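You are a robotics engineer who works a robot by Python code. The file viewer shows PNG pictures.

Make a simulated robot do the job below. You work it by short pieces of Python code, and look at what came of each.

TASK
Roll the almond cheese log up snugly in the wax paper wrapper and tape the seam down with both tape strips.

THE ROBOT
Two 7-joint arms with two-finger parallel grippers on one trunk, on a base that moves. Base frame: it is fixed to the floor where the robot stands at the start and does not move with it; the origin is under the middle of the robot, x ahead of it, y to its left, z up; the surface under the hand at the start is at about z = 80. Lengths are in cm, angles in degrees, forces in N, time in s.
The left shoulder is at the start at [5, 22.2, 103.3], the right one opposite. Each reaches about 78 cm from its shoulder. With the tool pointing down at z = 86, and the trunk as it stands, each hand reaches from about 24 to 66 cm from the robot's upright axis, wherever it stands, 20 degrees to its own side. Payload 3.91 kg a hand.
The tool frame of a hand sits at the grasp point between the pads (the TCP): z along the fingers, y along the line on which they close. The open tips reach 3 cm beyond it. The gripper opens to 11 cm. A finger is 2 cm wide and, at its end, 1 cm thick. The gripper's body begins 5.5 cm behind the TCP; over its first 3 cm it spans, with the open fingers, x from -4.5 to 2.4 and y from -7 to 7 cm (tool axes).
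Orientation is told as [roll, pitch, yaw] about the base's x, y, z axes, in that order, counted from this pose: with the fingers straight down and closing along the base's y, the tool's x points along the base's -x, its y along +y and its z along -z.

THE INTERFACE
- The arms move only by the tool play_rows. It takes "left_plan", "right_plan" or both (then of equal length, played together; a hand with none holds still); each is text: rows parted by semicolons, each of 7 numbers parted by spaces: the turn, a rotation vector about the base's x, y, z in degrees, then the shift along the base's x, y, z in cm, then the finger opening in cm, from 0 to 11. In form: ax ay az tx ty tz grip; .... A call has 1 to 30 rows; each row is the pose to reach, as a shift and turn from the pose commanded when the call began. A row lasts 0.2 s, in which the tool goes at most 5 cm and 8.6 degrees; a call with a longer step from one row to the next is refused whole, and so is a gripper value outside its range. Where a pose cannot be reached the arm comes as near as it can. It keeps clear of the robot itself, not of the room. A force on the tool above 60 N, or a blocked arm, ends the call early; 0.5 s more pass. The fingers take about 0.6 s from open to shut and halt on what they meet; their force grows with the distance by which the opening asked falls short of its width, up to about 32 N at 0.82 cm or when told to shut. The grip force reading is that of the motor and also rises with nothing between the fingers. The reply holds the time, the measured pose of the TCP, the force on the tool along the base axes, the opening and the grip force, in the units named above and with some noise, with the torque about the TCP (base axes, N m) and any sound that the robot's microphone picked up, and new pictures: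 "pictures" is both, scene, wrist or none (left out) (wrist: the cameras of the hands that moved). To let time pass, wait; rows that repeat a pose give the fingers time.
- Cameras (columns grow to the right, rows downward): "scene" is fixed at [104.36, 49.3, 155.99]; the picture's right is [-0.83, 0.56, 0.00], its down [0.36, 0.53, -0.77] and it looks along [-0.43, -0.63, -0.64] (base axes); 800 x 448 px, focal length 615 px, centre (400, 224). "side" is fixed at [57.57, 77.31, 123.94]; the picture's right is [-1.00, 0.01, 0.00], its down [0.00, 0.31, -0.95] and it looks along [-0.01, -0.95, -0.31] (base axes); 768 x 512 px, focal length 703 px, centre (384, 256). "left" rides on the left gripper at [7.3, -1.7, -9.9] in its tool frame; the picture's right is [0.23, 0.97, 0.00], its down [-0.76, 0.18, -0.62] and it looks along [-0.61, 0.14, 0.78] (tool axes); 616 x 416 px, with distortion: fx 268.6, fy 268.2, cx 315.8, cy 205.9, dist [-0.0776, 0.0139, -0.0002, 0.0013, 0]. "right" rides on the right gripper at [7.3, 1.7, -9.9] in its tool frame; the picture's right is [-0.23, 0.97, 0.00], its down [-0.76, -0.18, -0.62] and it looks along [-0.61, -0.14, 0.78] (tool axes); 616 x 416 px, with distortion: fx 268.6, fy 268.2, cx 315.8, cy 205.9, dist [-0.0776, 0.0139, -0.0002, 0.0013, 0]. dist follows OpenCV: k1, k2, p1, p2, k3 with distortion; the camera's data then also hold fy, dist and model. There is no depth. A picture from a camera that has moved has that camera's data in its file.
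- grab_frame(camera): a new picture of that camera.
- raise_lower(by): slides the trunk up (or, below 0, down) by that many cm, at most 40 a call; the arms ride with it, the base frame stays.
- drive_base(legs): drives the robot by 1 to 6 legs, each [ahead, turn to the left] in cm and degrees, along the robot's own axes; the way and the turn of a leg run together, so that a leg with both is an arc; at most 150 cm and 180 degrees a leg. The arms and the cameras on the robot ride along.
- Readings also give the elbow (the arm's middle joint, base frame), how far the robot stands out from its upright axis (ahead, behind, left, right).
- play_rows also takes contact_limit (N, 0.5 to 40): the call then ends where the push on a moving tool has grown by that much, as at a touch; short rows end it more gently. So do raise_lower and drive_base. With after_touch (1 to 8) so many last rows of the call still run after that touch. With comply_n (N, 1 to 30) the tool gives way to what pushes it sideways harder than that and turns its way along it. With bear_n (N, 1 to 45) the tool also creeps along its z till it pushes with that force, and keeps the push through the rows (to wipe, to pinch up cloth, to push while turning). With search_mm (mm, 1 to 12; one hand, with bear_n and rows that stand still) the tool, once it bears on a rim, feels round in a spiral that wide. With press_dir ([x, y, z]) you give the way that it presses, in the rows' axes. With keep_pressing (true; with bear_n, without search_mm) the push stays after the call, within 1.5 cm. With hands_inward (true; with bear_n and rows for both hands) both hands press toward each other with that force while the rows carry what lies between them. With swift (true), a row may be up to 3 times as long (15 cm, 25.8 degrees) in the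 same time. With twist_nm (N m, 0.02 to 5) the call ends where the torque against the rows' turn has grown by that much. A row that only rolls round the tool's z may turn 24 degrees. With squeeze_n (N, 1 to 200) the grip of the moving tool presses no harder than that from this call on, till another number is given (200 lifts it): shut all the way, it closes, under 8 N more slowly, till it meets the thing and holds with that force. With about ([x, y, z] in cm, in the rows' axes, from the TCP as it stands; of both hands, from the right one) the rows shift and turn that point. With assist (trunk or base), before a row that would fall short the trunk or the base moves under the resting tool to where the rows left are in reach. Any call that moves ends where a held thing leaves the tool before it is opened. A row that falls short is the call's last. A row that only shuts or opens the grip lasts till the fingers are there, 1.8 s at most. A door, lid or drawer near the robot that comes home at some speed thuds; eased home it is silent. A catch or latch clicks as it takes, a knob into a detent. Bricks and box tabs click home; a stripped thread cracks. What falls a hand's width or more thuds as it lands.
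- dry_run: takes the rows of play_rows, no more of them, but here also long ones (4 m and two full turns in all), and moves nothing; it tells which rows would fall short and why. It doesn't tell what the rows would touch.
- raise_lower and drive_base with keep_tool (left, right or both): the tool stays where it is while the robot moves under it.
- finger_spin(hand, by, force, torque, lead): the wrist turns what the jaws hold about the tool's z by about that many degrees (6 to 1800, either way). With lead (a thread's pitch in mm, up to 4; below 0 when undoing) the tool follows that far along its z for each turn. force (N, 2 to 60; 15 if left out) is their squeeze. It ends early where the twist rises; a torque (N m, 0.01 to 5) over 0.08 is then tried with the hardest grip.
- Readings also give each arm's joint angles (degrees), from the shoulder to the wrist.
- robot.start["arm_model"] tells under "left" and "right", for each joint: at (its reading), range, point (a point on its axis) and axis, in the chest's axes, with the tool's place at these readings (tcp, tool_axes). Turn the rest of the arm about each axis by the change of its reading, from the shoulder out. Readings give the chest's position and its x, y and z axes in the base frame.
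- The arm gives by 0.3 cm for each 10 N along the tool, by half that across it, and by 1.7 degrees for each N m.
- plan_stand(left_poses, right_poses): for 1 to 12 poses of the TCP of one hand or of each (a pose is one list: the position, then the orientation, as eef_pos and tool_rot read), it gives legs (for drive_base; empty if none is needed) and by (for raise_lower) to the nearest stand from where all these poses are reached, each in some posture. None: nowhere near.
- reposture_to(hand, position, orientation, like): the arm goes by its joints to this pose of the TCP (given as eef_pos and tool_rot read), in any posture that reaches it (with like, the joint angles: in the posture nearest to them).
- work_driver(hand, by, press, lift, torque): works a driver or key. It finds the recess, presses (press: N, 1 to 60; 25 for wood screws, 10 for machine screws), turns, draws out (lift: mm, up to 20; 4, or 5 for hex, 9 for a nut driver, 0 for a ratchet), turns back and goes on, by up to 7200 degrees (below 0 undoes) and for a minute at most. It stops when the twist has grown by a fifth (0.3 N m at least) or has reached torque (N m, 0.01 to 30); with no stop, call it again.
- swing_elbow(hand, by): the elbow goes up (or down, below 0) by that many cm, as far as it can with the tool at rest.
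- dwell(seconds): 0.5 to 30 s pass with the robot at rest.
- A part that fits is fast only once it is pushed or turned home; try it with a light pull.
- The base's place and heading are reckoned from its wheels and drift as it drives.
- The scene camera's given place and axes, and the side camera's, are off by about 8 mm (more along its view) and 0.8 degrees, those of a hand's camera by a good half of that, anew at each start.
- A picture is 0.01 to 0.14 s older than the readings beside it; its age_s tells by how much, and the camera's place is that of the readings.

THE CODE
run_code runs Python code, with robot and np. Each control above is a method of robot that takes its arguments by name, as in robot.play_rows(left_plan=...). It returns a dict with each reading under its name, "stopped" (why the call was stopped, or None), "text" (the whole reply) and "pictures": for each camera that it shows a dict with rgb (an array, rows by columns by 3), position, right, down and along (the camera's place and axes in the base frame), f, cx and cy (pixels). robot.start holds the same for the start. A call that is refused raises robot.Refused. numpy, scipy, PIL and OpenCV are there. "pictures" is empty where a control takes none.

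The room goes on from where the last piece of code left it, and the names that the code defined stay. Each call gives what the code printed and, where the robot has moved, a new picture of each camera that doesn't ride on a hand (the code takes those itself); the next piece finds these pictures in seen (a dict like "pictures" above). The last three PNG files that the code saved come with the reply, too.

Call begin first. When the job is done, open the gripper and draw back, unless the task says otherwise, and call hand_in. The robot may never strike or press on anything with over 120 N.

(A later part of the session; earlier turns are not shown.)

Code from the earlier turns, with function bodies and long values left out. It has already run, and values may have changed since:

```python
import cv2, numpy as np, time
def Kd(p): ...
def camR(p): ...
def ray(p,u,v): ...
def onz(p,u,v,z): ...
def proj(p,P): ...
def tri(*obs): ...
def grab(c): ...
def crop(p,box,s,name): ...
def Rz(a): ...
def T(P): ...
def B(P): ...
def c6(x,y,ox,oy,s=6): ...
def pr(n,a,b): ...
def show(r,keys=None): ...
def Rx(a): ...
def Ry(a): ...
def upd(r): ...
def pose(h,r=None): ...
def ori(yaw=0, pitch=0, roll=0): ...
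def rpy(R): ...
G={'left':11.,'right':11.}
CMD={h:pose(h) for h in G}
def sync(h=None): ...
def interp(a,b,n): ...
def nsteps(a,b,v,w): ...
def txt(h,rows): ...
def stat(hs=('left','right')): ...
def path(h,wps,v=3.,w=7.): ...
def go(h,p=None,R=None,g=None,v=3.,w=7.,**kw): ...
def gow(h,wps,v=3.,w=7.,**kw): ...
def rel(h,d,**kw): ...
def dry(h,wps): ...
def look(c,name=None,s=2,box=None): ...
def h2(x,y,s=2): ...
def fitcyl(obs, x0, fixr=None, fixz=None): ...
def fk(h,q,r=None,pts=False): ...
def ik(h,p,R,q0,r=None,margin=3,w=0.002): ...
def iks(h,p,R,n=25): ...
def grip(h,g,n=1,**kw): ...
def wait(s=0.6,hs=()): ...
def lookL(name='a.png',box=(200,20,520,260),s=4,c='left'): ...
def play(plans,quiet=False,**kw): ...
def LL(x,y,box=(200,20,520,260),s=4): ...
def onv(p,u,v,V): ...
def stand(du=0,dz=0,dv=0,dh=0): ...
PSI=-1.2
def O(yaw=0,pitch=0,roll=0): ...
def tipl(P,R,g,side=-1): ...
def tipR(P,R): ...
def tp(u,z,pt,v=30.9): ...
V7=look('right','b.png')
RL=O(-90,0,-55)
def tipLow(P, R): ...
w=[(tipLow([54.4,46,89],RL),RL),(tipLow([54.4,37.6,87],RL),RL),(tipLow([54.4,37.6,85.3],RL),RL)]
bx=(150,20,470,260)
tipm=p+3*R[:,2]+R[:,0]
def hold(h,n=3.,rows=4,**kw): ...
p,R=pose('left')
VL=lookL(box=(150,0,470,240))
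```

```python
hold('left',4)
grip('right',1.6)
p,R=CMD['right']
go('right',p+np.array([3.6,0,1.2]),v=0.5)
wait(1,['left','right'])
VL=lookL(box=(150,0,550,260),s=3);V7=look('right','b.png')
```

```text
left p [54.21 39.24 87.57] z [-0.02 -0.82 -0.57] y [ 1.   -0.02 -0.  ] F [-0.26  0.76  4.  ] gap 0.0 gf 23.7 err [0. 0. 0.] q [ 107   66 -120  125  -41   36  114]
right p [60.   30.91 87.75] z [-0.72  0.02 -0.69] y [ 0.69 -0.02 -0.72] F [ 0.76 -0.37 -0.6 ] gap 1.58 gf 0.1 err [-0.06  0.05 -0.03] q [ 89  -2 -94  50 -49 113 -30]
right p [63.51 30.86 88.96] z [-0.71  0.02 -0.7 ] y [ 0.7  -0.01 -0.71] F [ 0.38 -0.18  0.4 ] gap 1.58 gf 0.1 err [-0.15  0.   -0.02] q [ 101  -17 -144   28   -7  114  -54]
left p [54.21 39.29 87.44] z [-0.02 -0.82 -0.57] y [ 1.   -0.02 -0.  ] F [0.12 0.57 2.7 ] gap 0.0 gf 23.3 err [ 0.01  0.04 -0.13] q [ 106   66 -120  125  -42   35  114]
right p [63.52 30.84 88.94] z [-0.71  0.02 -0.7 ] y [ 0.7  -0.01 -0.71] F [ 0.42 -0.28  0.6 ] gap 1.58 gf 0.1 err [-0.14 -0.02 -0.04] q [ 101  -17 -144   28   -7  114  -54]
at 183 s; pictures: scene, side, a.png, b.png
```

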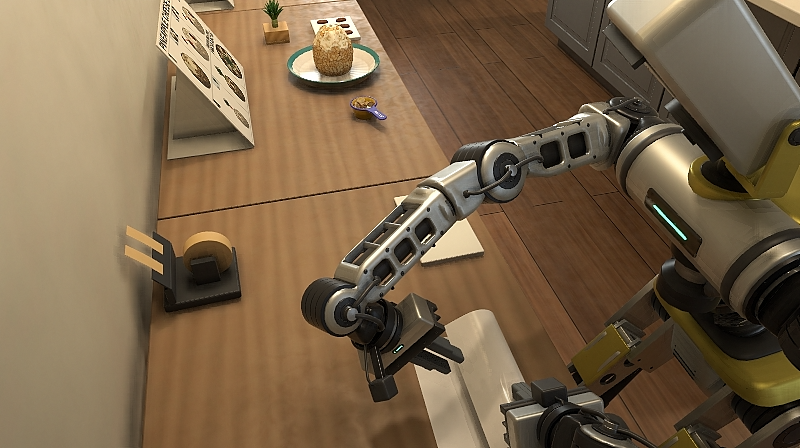

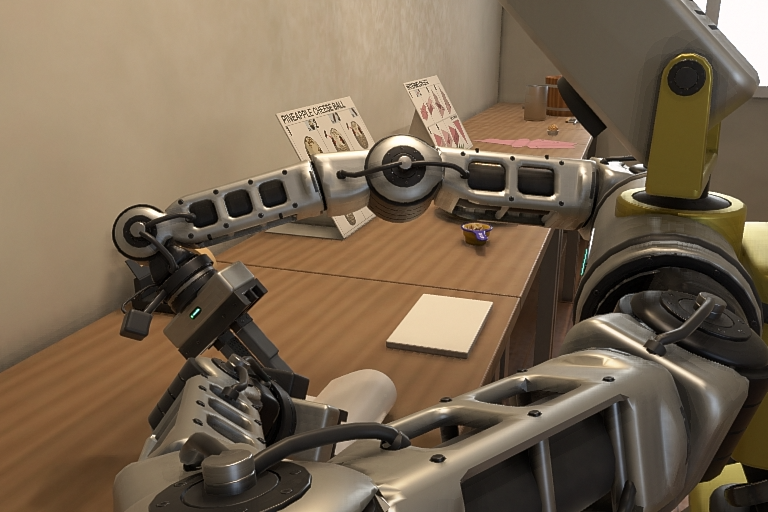

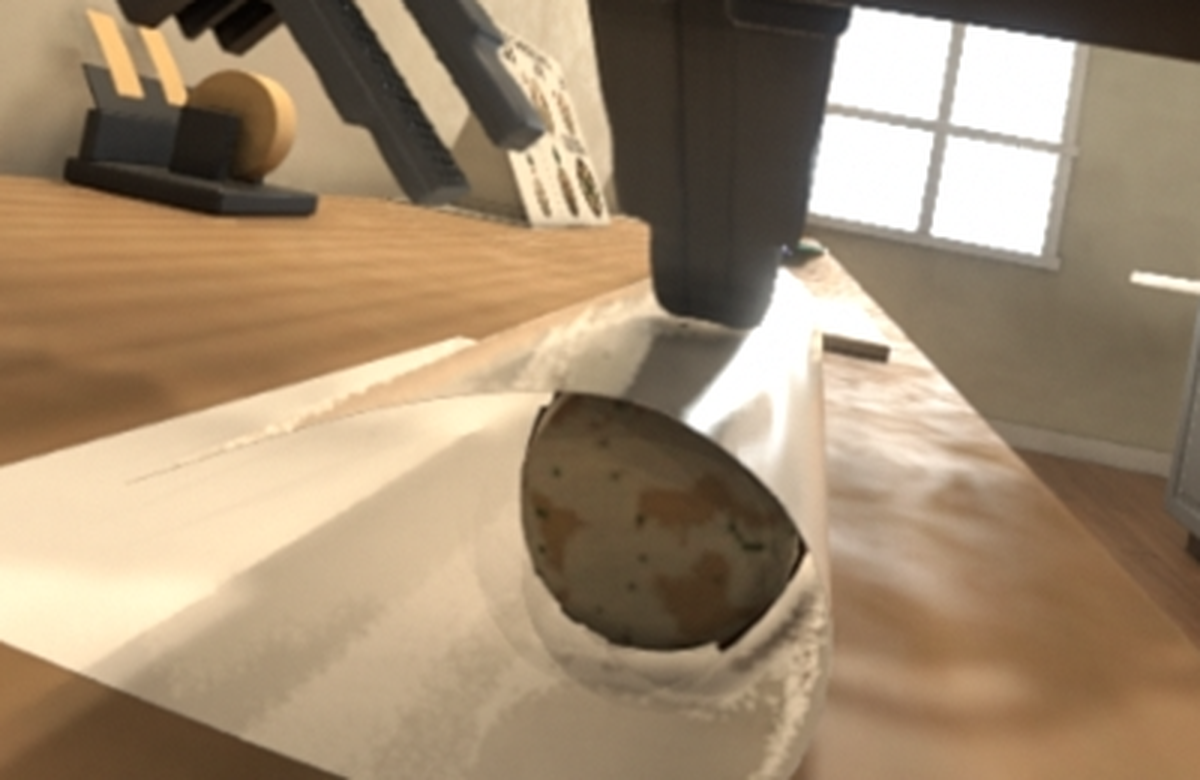

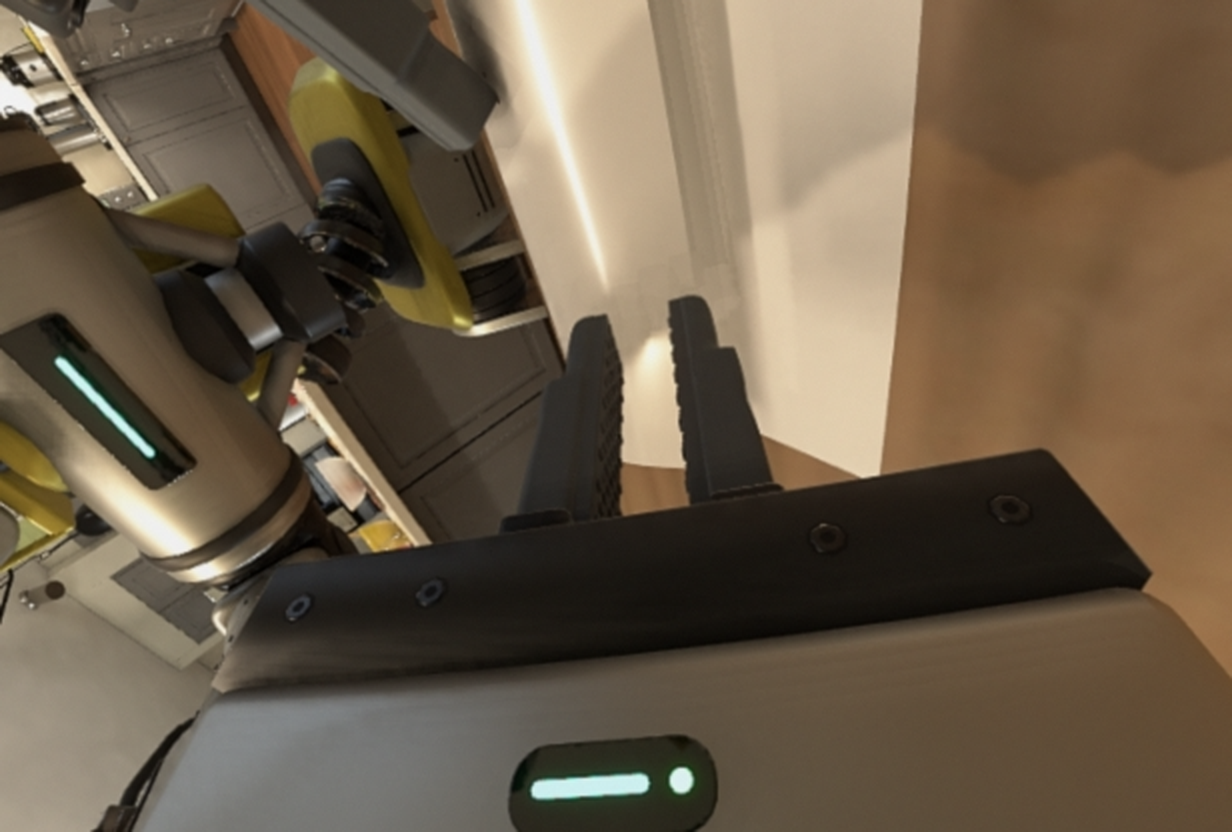

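```python
def OR(pt,roll=12): return O(-90,pt,roll)
def gp(uc,pt,depth=0.4,v=30.8,zc=82.6,roll=12):
    R=OR(pt,roll); d=Rz(PSI)@Ry(pt)@np.array([0,0,-1.])
    return np.array([uc,v,zc])+depth*d-3*R[:,2],R
UC=53.9
w=[(np.array([62,29,92.]),OR(30)),gp(UC,0,-5.5)]
dry('right',w+[gp(UC,0),gp(UC+1.5,33),gp(UC+1.5,-30)])
gow('right',[w[0],w[1]+(6.4,)],v=1.5,w=5)
wait(0.8,['left','right'])
VL=lookL(box=(150,0,550,260),s=3);V7=look('right','b.png')
```

```text
right hand would fall short: row 5 (row 5: the arm would meet the robot's body; short by 0.6 cm and 16.0 degrees; another posture of the arm reaches the last pose; with assist the robot looks for a place from which the rows are in reach)
right p [53.85 30.22 90.99] z [ 0.    0.21 -0.98] y [ 1.   -0.02  0.  ] F [-0.19 -0.07 -0.3 ] gap 6.44 gf 0.0 err [-0.04  0.04 -0.04] q [ 140    7 -130  113  -38   41  -22]
left p [54.32 39.21 87.49] z [-0.02 -0.82 -0.57] y [ 1.   -0.02  0.  ] F [ 0.67 -0.4   4.8 ] gap 0.0 gf 23.9 err [ 0.12 -0.03 -0.08] q [ 106   66 -120  125  -42   35  113]
right p [53.87 30.2  91.01] z [ 0.    0.21 -0.98] y [ 1.   -0.02 -0.  ] F [-0.16  0.16 -0.3 ] gap 6.44 gf 0.0 err [-0.02  0.02 -0.02] q [ 140    7 -130  113  -38   41  -22]
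at 186 s; pictures: scene, side, a.png, b.png
```

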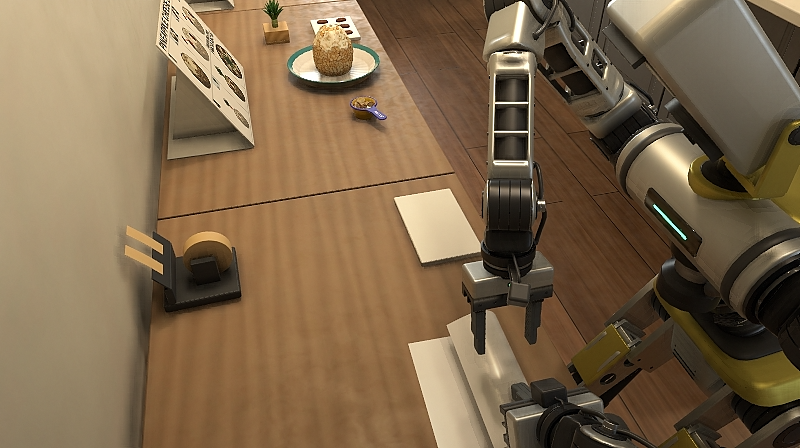

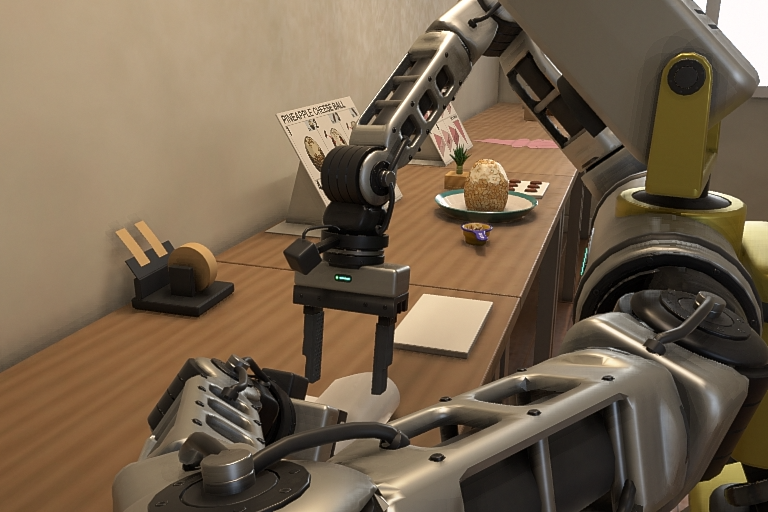

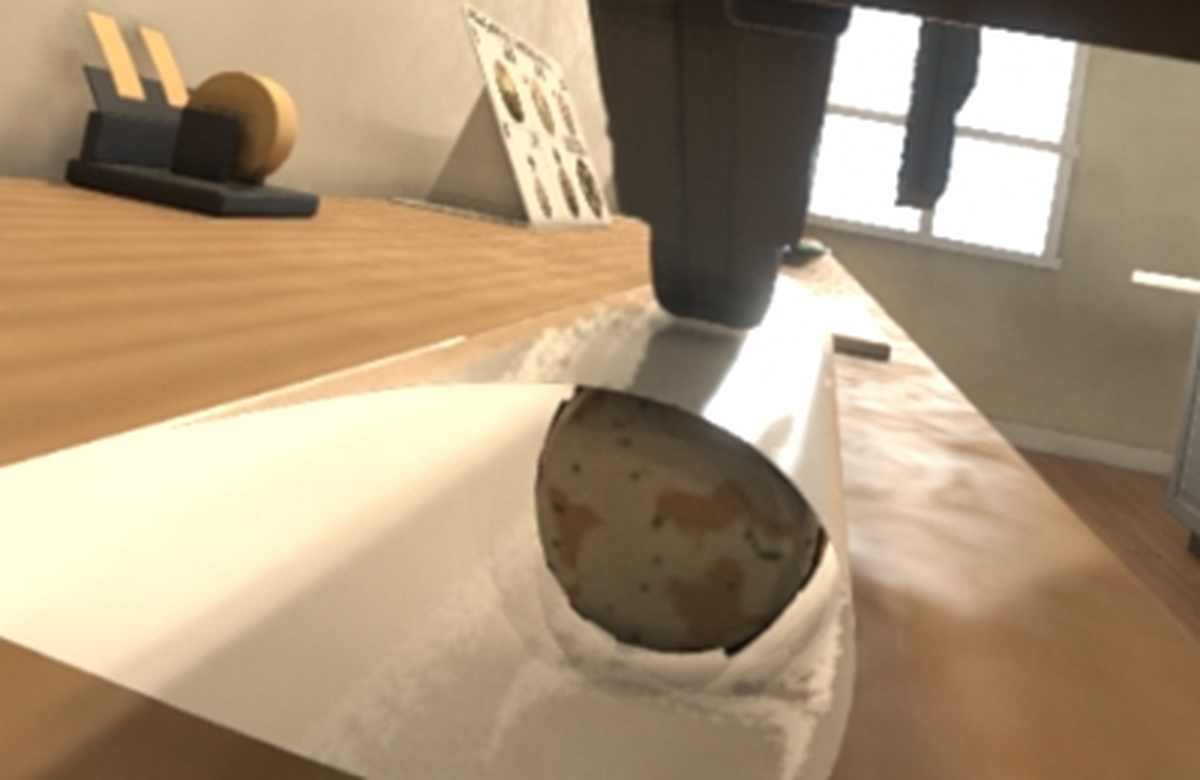

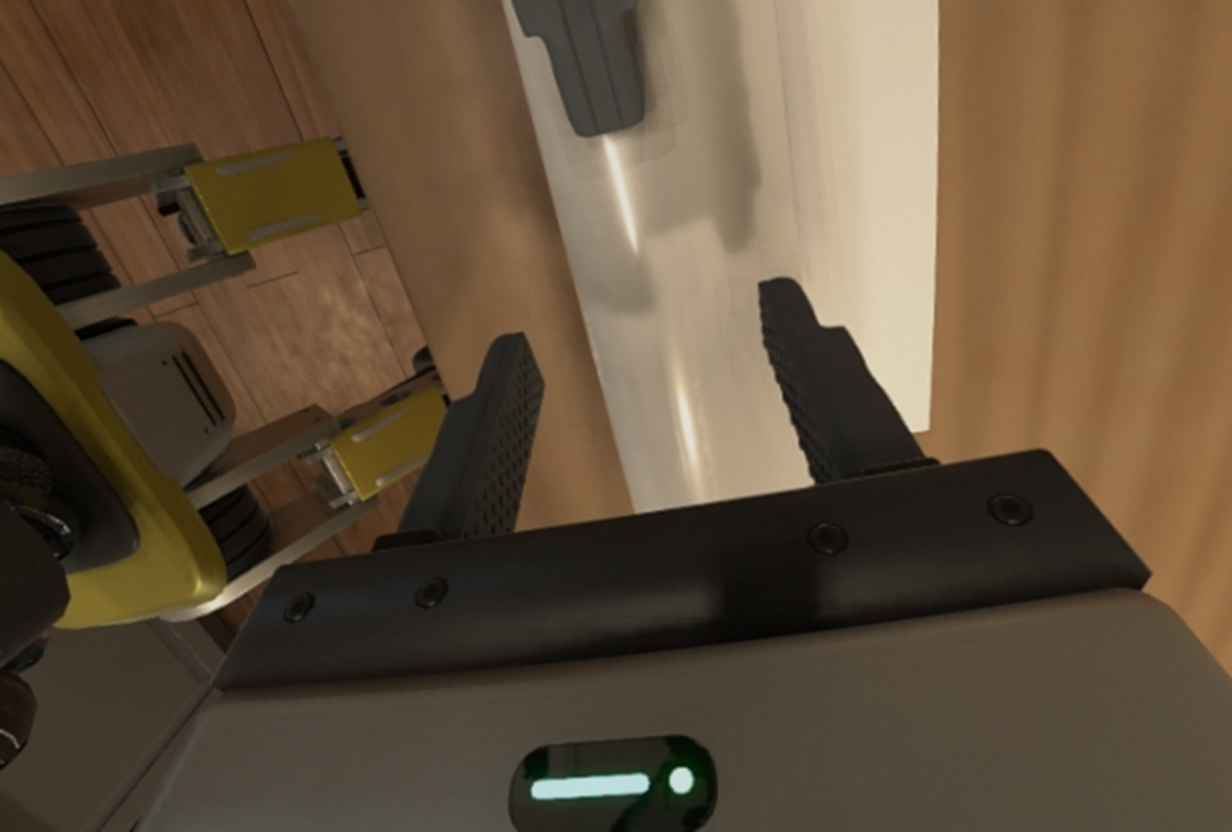

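```python
print(fitcyl([(V7,*h2(*q)) for q in [(504,10),(560,225),(635,512)]],[54.3,0,82.5,2.3,30.8],fixz=82.6,fixr=2.6))
bx=(150,0,550,260)
print('log far side',onv(VL,*LL(536,490,bx,3),39.5),'log bottom',onv(VL,*LL(680,652,bx,3),39.5))
print('left tip by right cam',T(onz(V7,*h2(612,131),86.7)), 'true',pose('left')[0]+3*pose('left')[1][:,2]-pose('left')[1][:,0])
p,R=pose('right'); 
for s in (-1,1):
    print(proj(V7,B(p+3*R[:,2]+R[:,0]+s*3.22*R[:,1]))*2, proj(V7,B(p+3*R[:,2]-R[:,0]+s*3.22*R[:,1]))*2)
```

```text
(array([54.17,  0.03, 82.5 ,  2.3 ]), array([ 0.01, -0.01,  0.  ]))
log far side [55.82 39.5  82.31] log bottom [53.22 39.5  80.43]
left tip by right cam [54.49 35.97 86.7 ] true [54.26 36.18 86.59]
[[511.23 327.36]] [[535.36 385.08]]
[[747.51 277.59]] [[754.54 342.63]]
at 186 s; pictures: none, as the robot has not moved
```

```python
UC=53.7
gow('right',[gp(UC,0,-2.0)],v=0.5)
lookL('c.png',box=(150,0,550,260),s=3)
gow('right',[gp(UC,0,0.5)],v=0.3)
wait(0.8,['left','right'])
VL=lookL(box=(150,0,550,260),s=3);V7=look('right','b.png')
```

```text
right p [53.77 30.32 87.52] z [ 0.    0.21 -0.98] y [ 1.   -0.02 -0.  ] F [-0.19 -0.07  0.2 ] gap 6.44 gf 0.1 err [ 0.09  0.14 -0.01] q [ 138    3 -134  114  -39   35  -22]
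right p [53.74 30.23 85.03] z [ 0.    0.21 -0.98] y [ 1.   -0.02 -0.  ] F [0.65 0.86 0.  ] gap 6.44 gf 0.0 err [ 0.05  0.05 -0.  ] q [ 136    1 -136  114  -41   31  -21]
left p [54.32 39.21 87.49] z [-0.02 -0.82 -0.57] y [ 1.   -0.02 -0.  ] F [ 1.5  -0.64  3.4 ] gap 0.0 gf 23.9 err [ 0.12 -0.03 -0.08] q [ 106   66 -120  125  -42   35  114]
right p [53.74 30.23 85.06] z [ 0.    0.21 -0.98] y [ 1.   -0.02 -0.  ] F [ 0.08 -0.82 -0.1 ] gap 6.44 gf 0.1 err [0.05 0.05 0.03] q [ 136    1 -136  114  -41   31  -21]
at 191 s; pictures: scene, side, c.png, a.png, b.png
```

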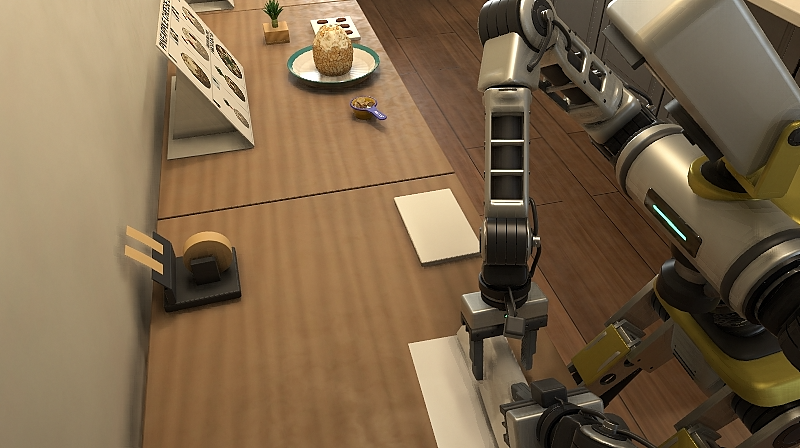

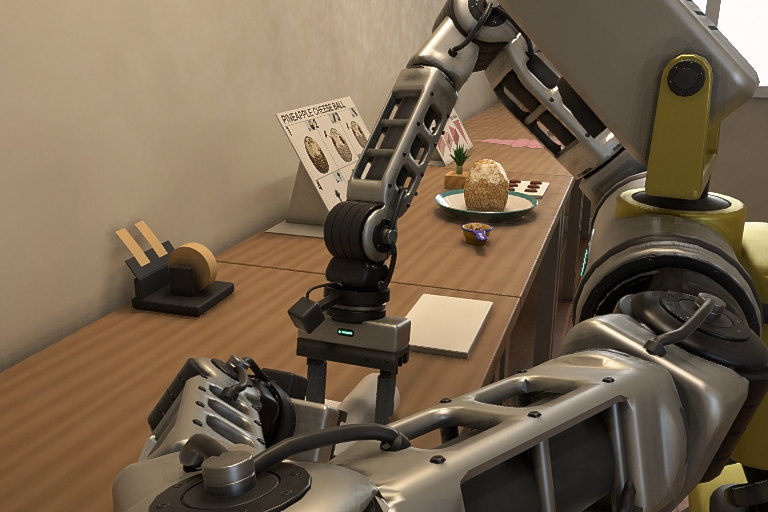

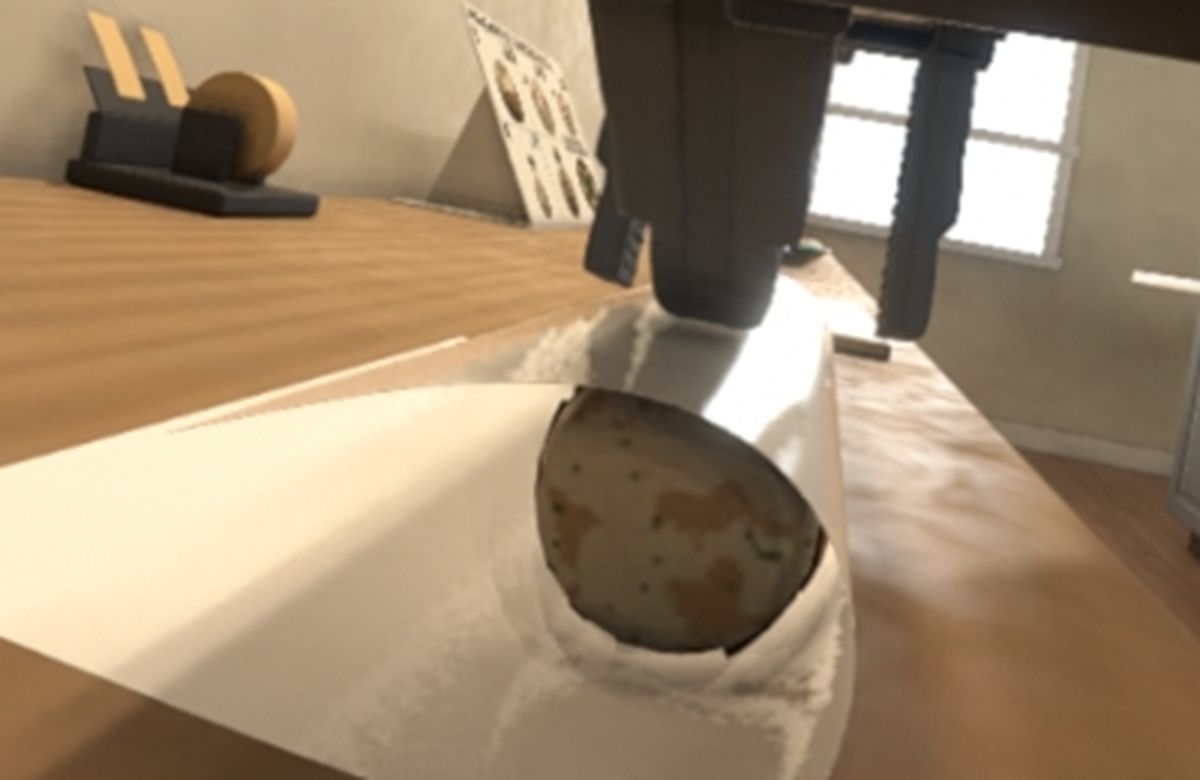

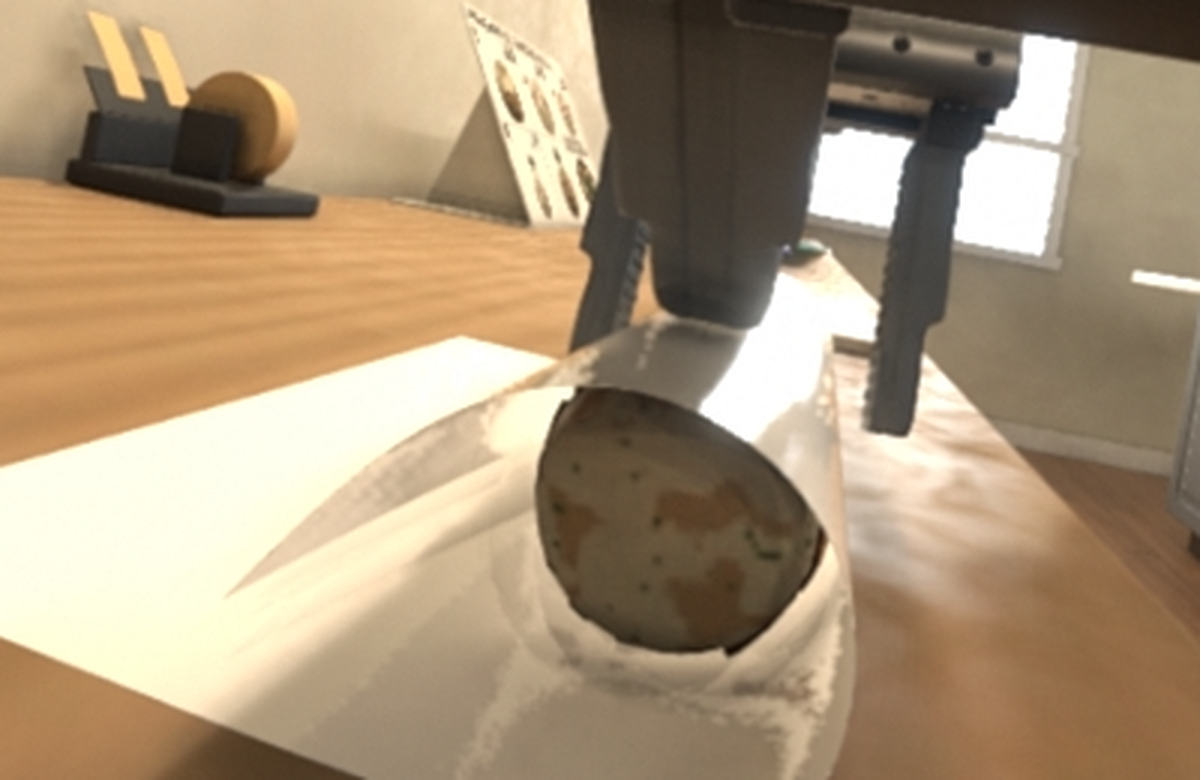

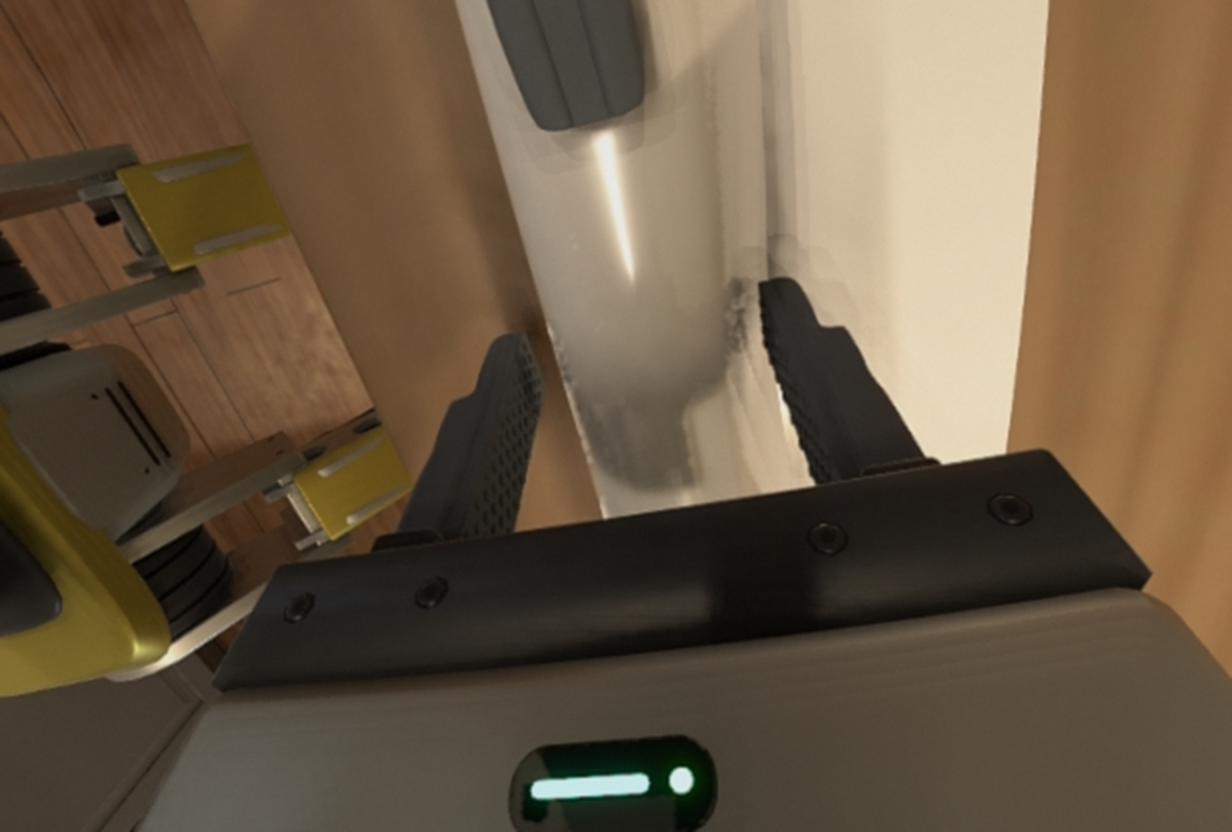

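```python
grip('right',5.8)
grip('right',0,squeeze_n=10)
wait(0.8,['left','right'])
VL=lookL(box=(150,0,550,260),s=3);V7=look('right','b.png')
crop(grab('scene'),(400,280,600,448),5,'c.png')
```

```text
right p [53.73 30.23 85.07] z [ 0.    0.21 -0.98] y [ 1.   -0.02 -0.  ] F [ 0.18  0.38 -1.  ] gap 6.06 gf 0.0 err [0.04 0.05 0.04] q [ 136    1 -136  114  -41   31  -20]
right p [53.78 30.21 85.07] z [ 0.01  0.21 -0.98] y [ 1.   -0.02  0.  ] F [-0.48  0.47  1.5 ] gap 5.15 gf 8.4 err [0.09 0.04 0.04] q [ 136    1 -136  114  -41   31  -20]
left p [54.31 39.2  87.49] z [-0.02 -0.82 -0.57] y [ 1.   -0.02 -0.  ] F [0.41 0.35 4.  ] gap 0.0 gf 23.6 err [ 0.1  -0.04 -0.08] q [ 106   66 -120  125  -42   35  114]
right p [53.77 30.21 85.07] z [ 0.01  0.21 -0.98] y [ 1.   -0.02  0.  ] F [ 0.1  -0.28  2.6 ] gap 5.15 gf 8.2 err [0.08 0.03 0.04] q [ 136    1 -136  114  -41   31  -20]
at 193 s; pictures: scene, side, a.png, b.png, c.png
```

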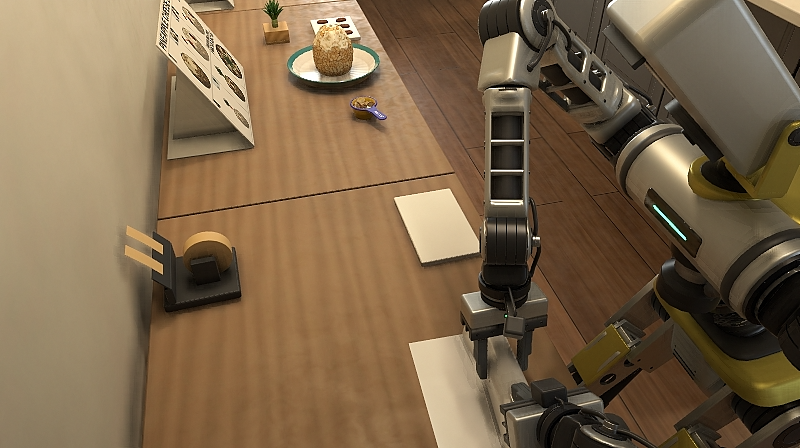

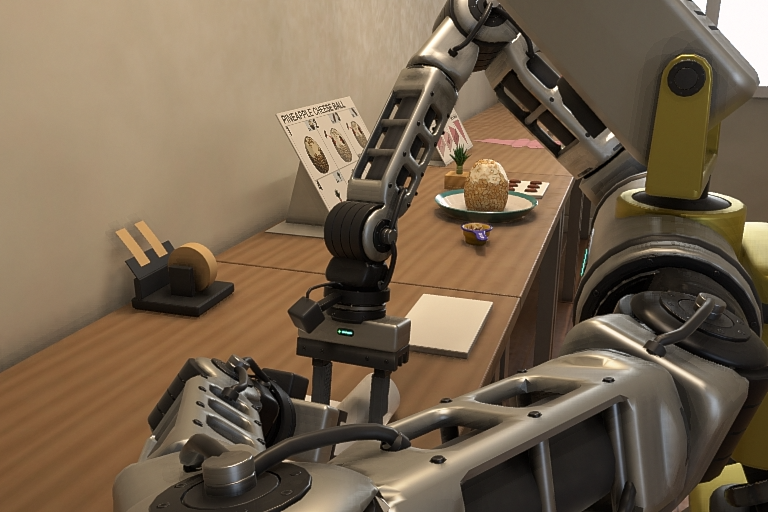

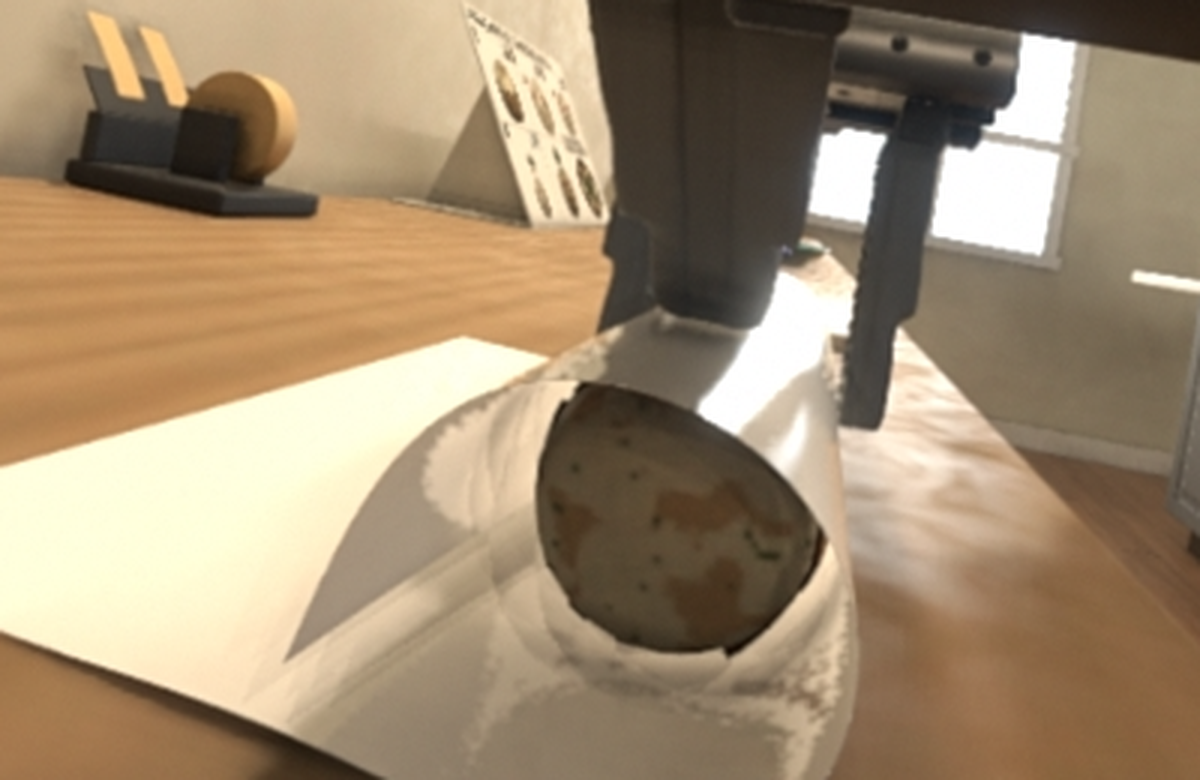

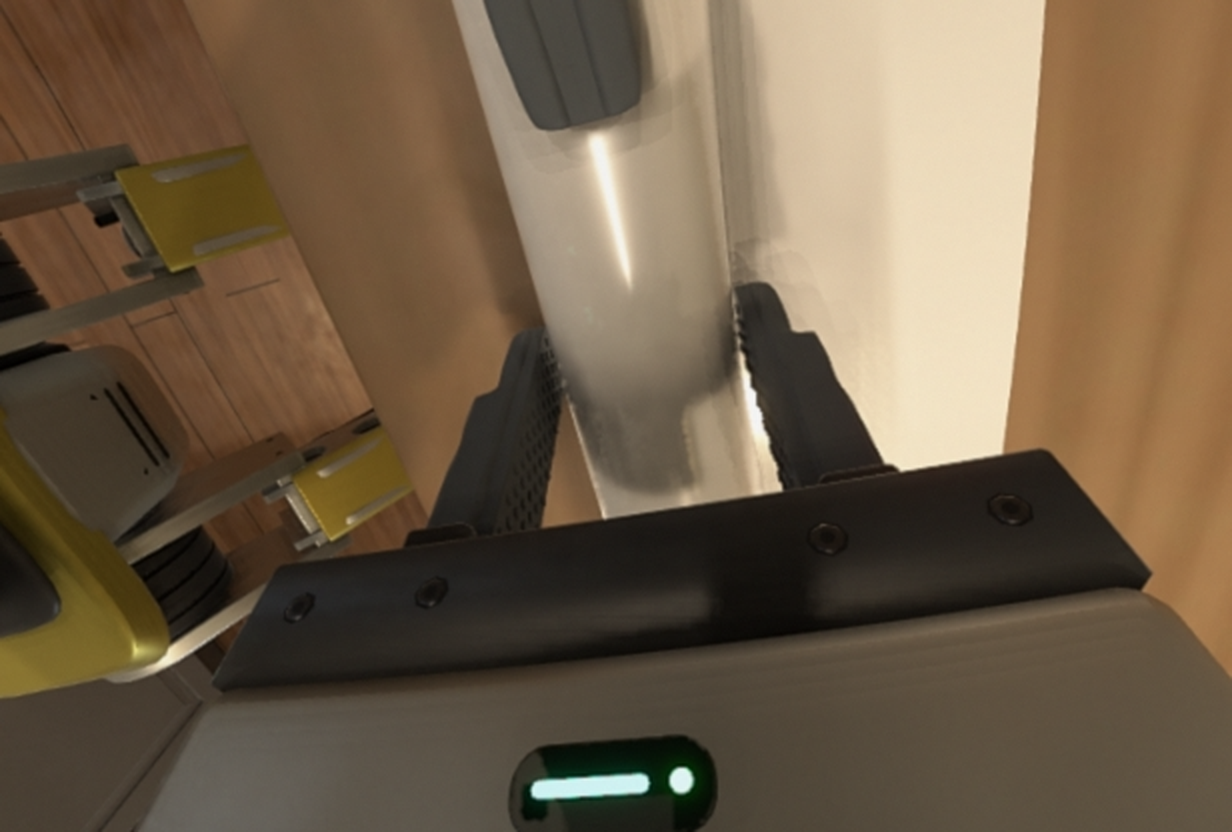

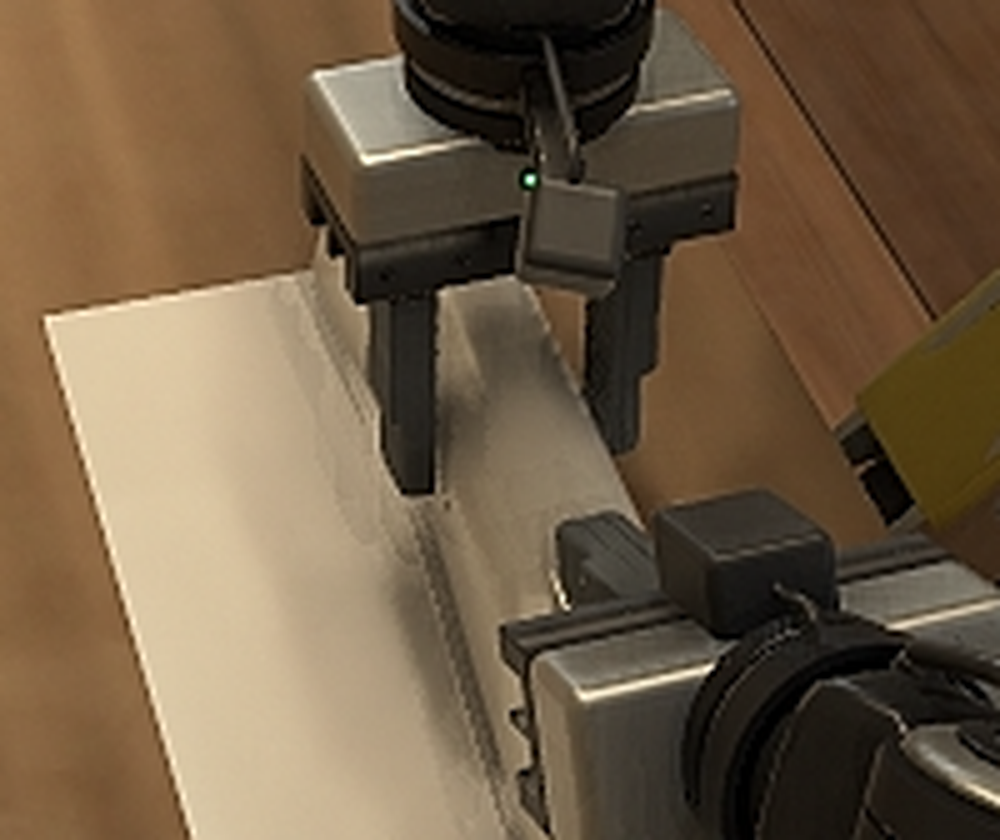

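```python
sync('left')
rel('left',[0,0,0.8],v=0.3)
go('left',tipLow([55.3,41.5,86.8],RL),RL,v=1)
wait(0.6)
lookL('c.png',box=(150,0,550,260),s=3)
RR=2.6
def rollrows(u0,p0,p1,depth=0.5,v=30.8,step=1.5,zc=82.6,lift=lambda pt:0,roll=12,g=0):
    n=max(1,int(np.ceil(abs(p1-p0)/step)));rows=[]
    for pt in np.linspace(p0,p1,n+1)[1:]:
        d=RR*np.radians(pt-p0)
        P,R=gp(u0+d,pt,depth,v+d*np.sin(np.radians(PSI)),zc+lift(pt),roll);rows.append((P,R,g))
    return rows,u0+RR*np.radians(p1-p0)
rows,UC=rollrows(UC,0,12)
play({'right':rows})
wait(0.6,['right'])
VL=lookL(box=(150,0,550,260),s=3);V7=look('right','b.png')
```

```text
left p [54.17 39.32 88.06] z [-0.02 -0.82 -0.58] y [ 1.   -0.02  0.  ] F [-0.62 -0.64 -0.2 ] gap 0.0 gf 23.3 err [-0.14  0.12 -0.23] q [ 107   66 -119  125  -42   36  115]
left p [55.22 43.4  89.25] z [-0.02 -0.82 -0.57] y [ 1.   -0.02 -0.  ] F [-0.69 -0.45 -0.8 ] gap 0.0 gf 23.3 err [-0.12  0.02 -0.09] q [ 108   72 -117  121  -39   46  110]
right p [54.67 30.24 85.1 ] z [-0.19  0.21 -0.96] y [ 0.98 -0.02 -0.2 ] F [0.34 0.54 2.1 ] gap 5.16 gf 8.1 err [-0.07  0.08  0.12] q [ 126    7 -132  104  -35   46  -30]
right p [54.67 30.24 85.1 ] z [-0.19  0.21 -0.96] y [ 0.98 -0.02 -0.2 ] F [0.77 1.43 2.3 ] gap 5.16 gf 8.2 err [-0.07  0.08  0.12] q [ 126    7 -132  104  -35   46  -30]
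at 199 s; pictures: scene, side, c.png, a.png, b.png
```

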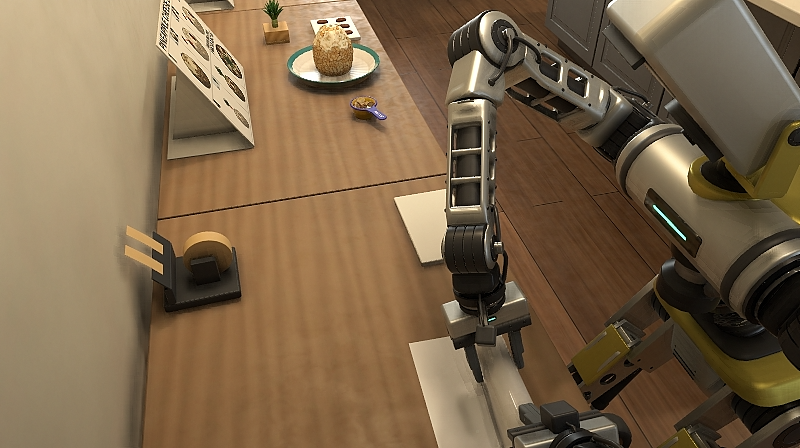

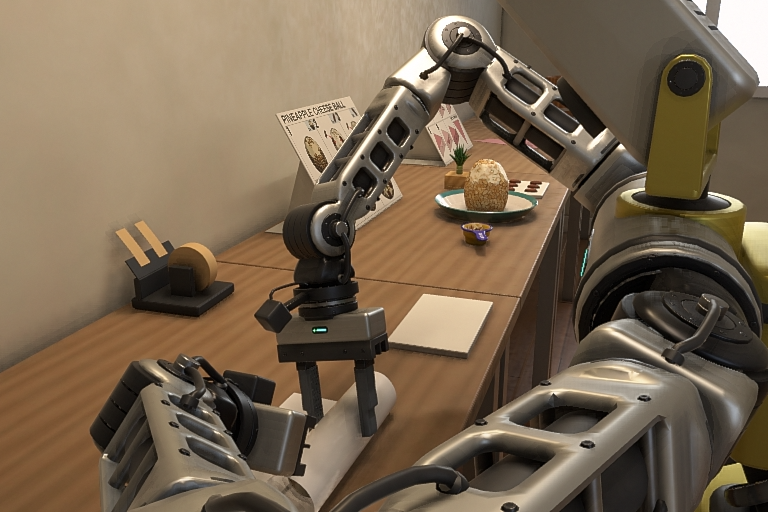

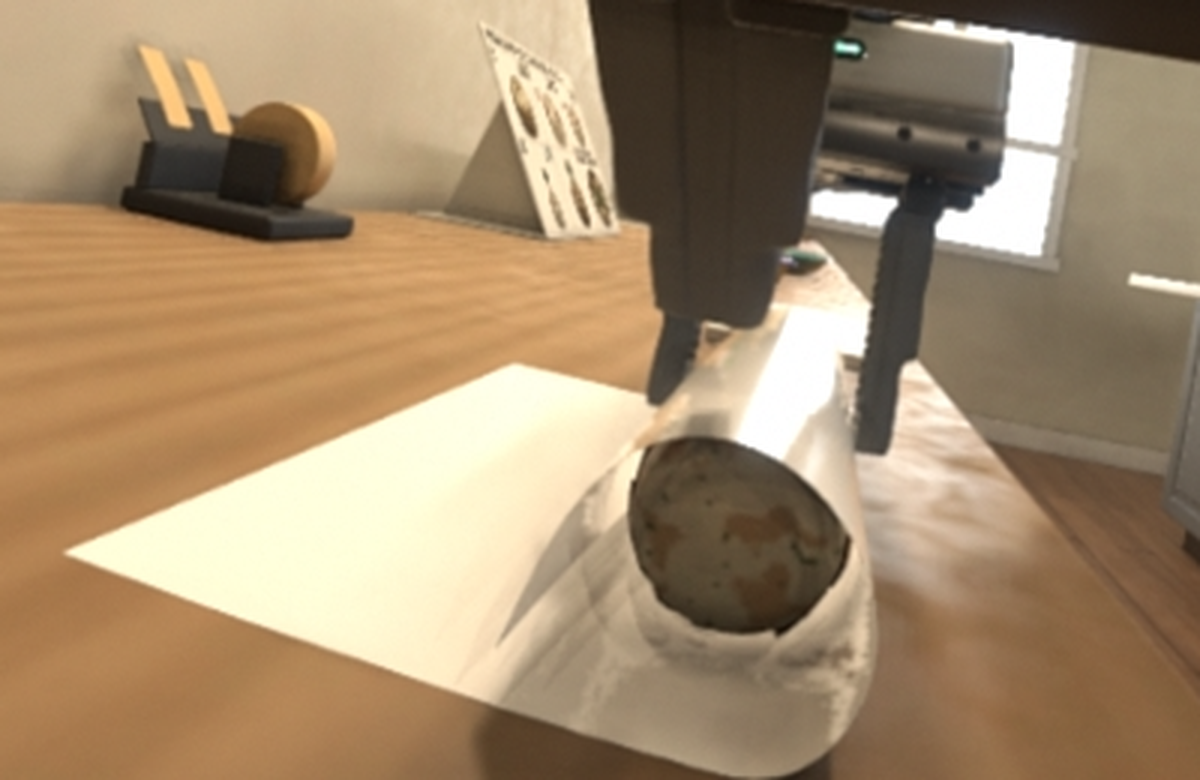

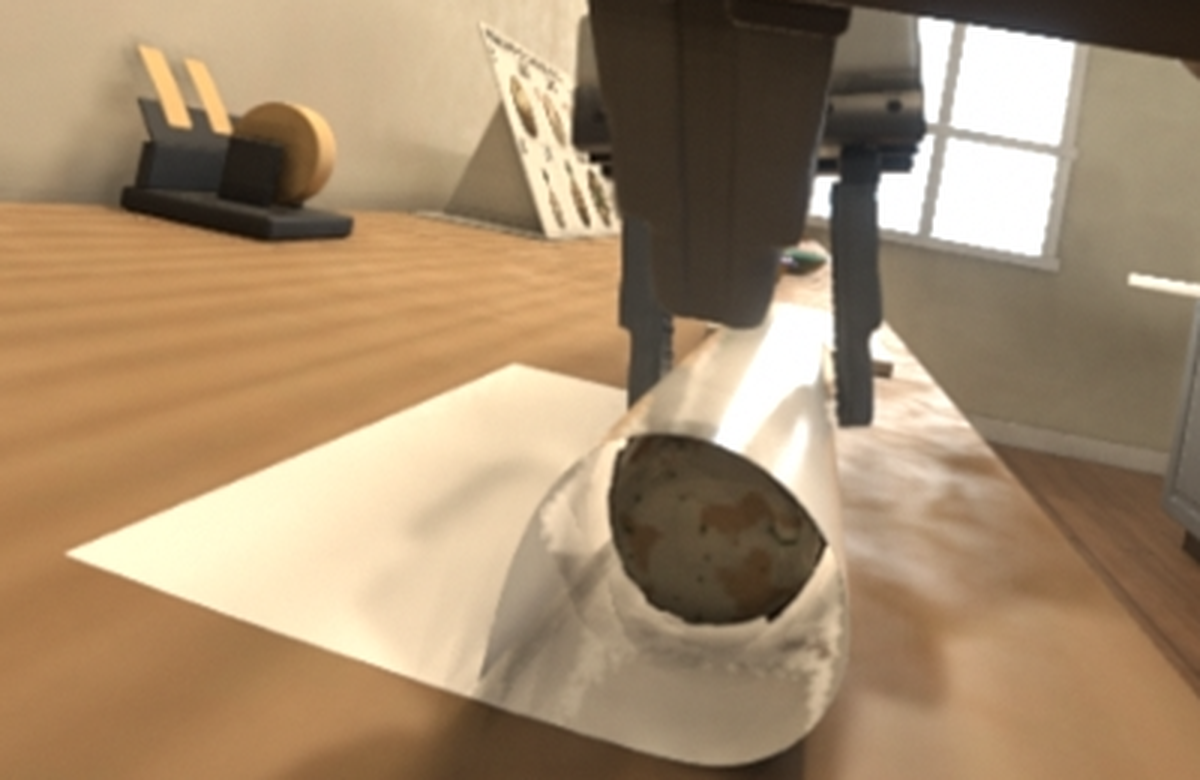

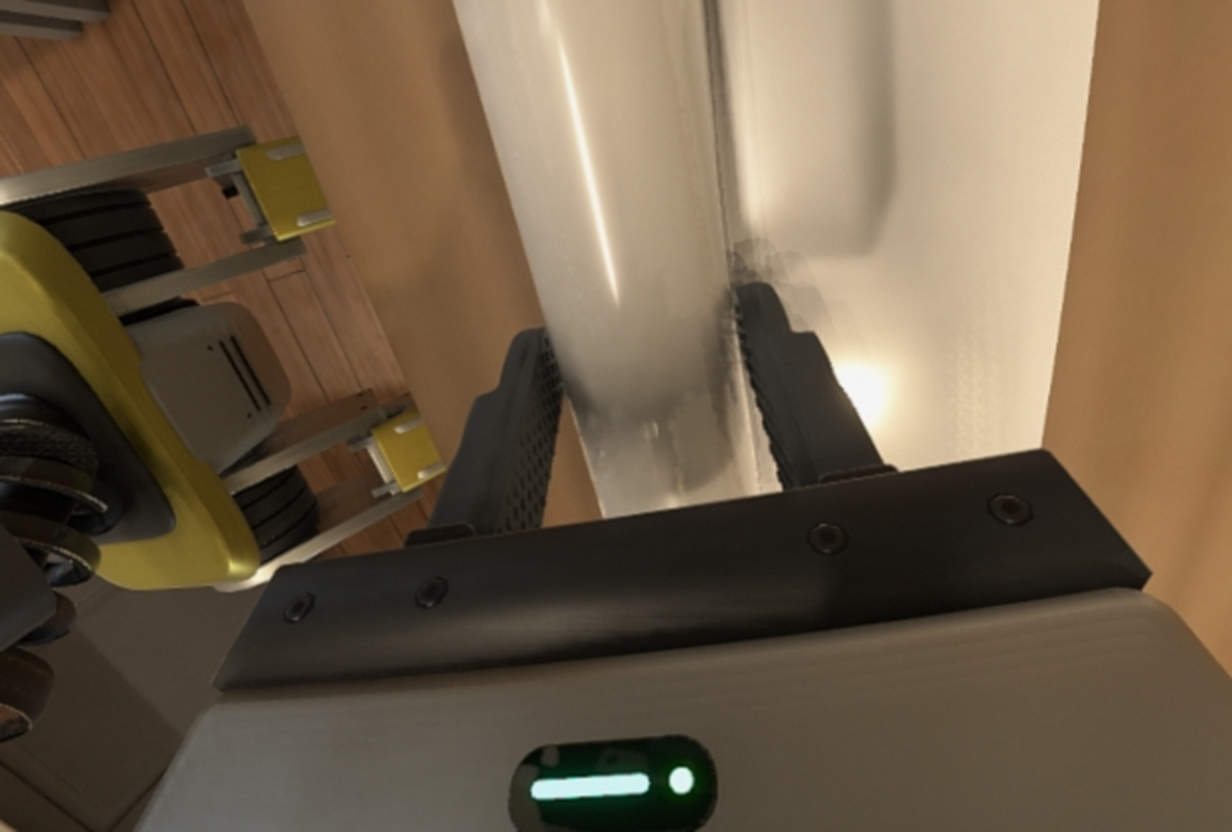

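```python
rows,UC=rollrows(UC,12,21)
play({'right':rows})
wait(0.6,['right'])
lookL('c.png',box=(200,10,440,190),s=5)
rows,UC=rollrows(UC,21,30)
play({'right':rows})
wait(0.6,['right'])
VL=lookL(box=(200,10,440,190),s=5);V7=look('right','b.png')
```

```text
right p [55.53 30.25 84.95] z [-0.34  0.22 -0.91] y [ 0.93 -0.02 -0.36] F [0.37 0.76 1.4 ] gap 5.14 gf 9.5 err [0.02 0.1  0.08] q [ 119    8 -129   96  -30   56  -34]
right p [55.52 30.27 84.95] z [-0.34  0.22 -0.91] y [ 0.93 -0.02 -0.35] F [0.88 0.2  0.5 ] gap 5.14 gf 9.4 err [0.   0.12 0.08] q [ 119    8 -129   96  -30   56  -34]
right p [56.28 30.05 84.75] z [-0.48  0.22 -0.85] y [ 0.87 -0.02 -0.5 ] F [ 0.01 -0.63  0.6 ] gap 5.13 gf 9.7 err [ 0.02 -0.09  0.04] q [ 113    8 -127   87  -26   66  -38]
right p [56.27 30.06 84.75] z [-0.48  0.22 -0.85] y [ 0.87 -0.02 -0.5 ] F [ 0.89 -0.11 -0.4 ] gap 5.13 gf 10.3 err [ 0.   -0.09  0.04] q [ 113    8 -127   87  -26   66  -38]
at 203 s; pictures: scene, side, c.png, a.png, b.png
```

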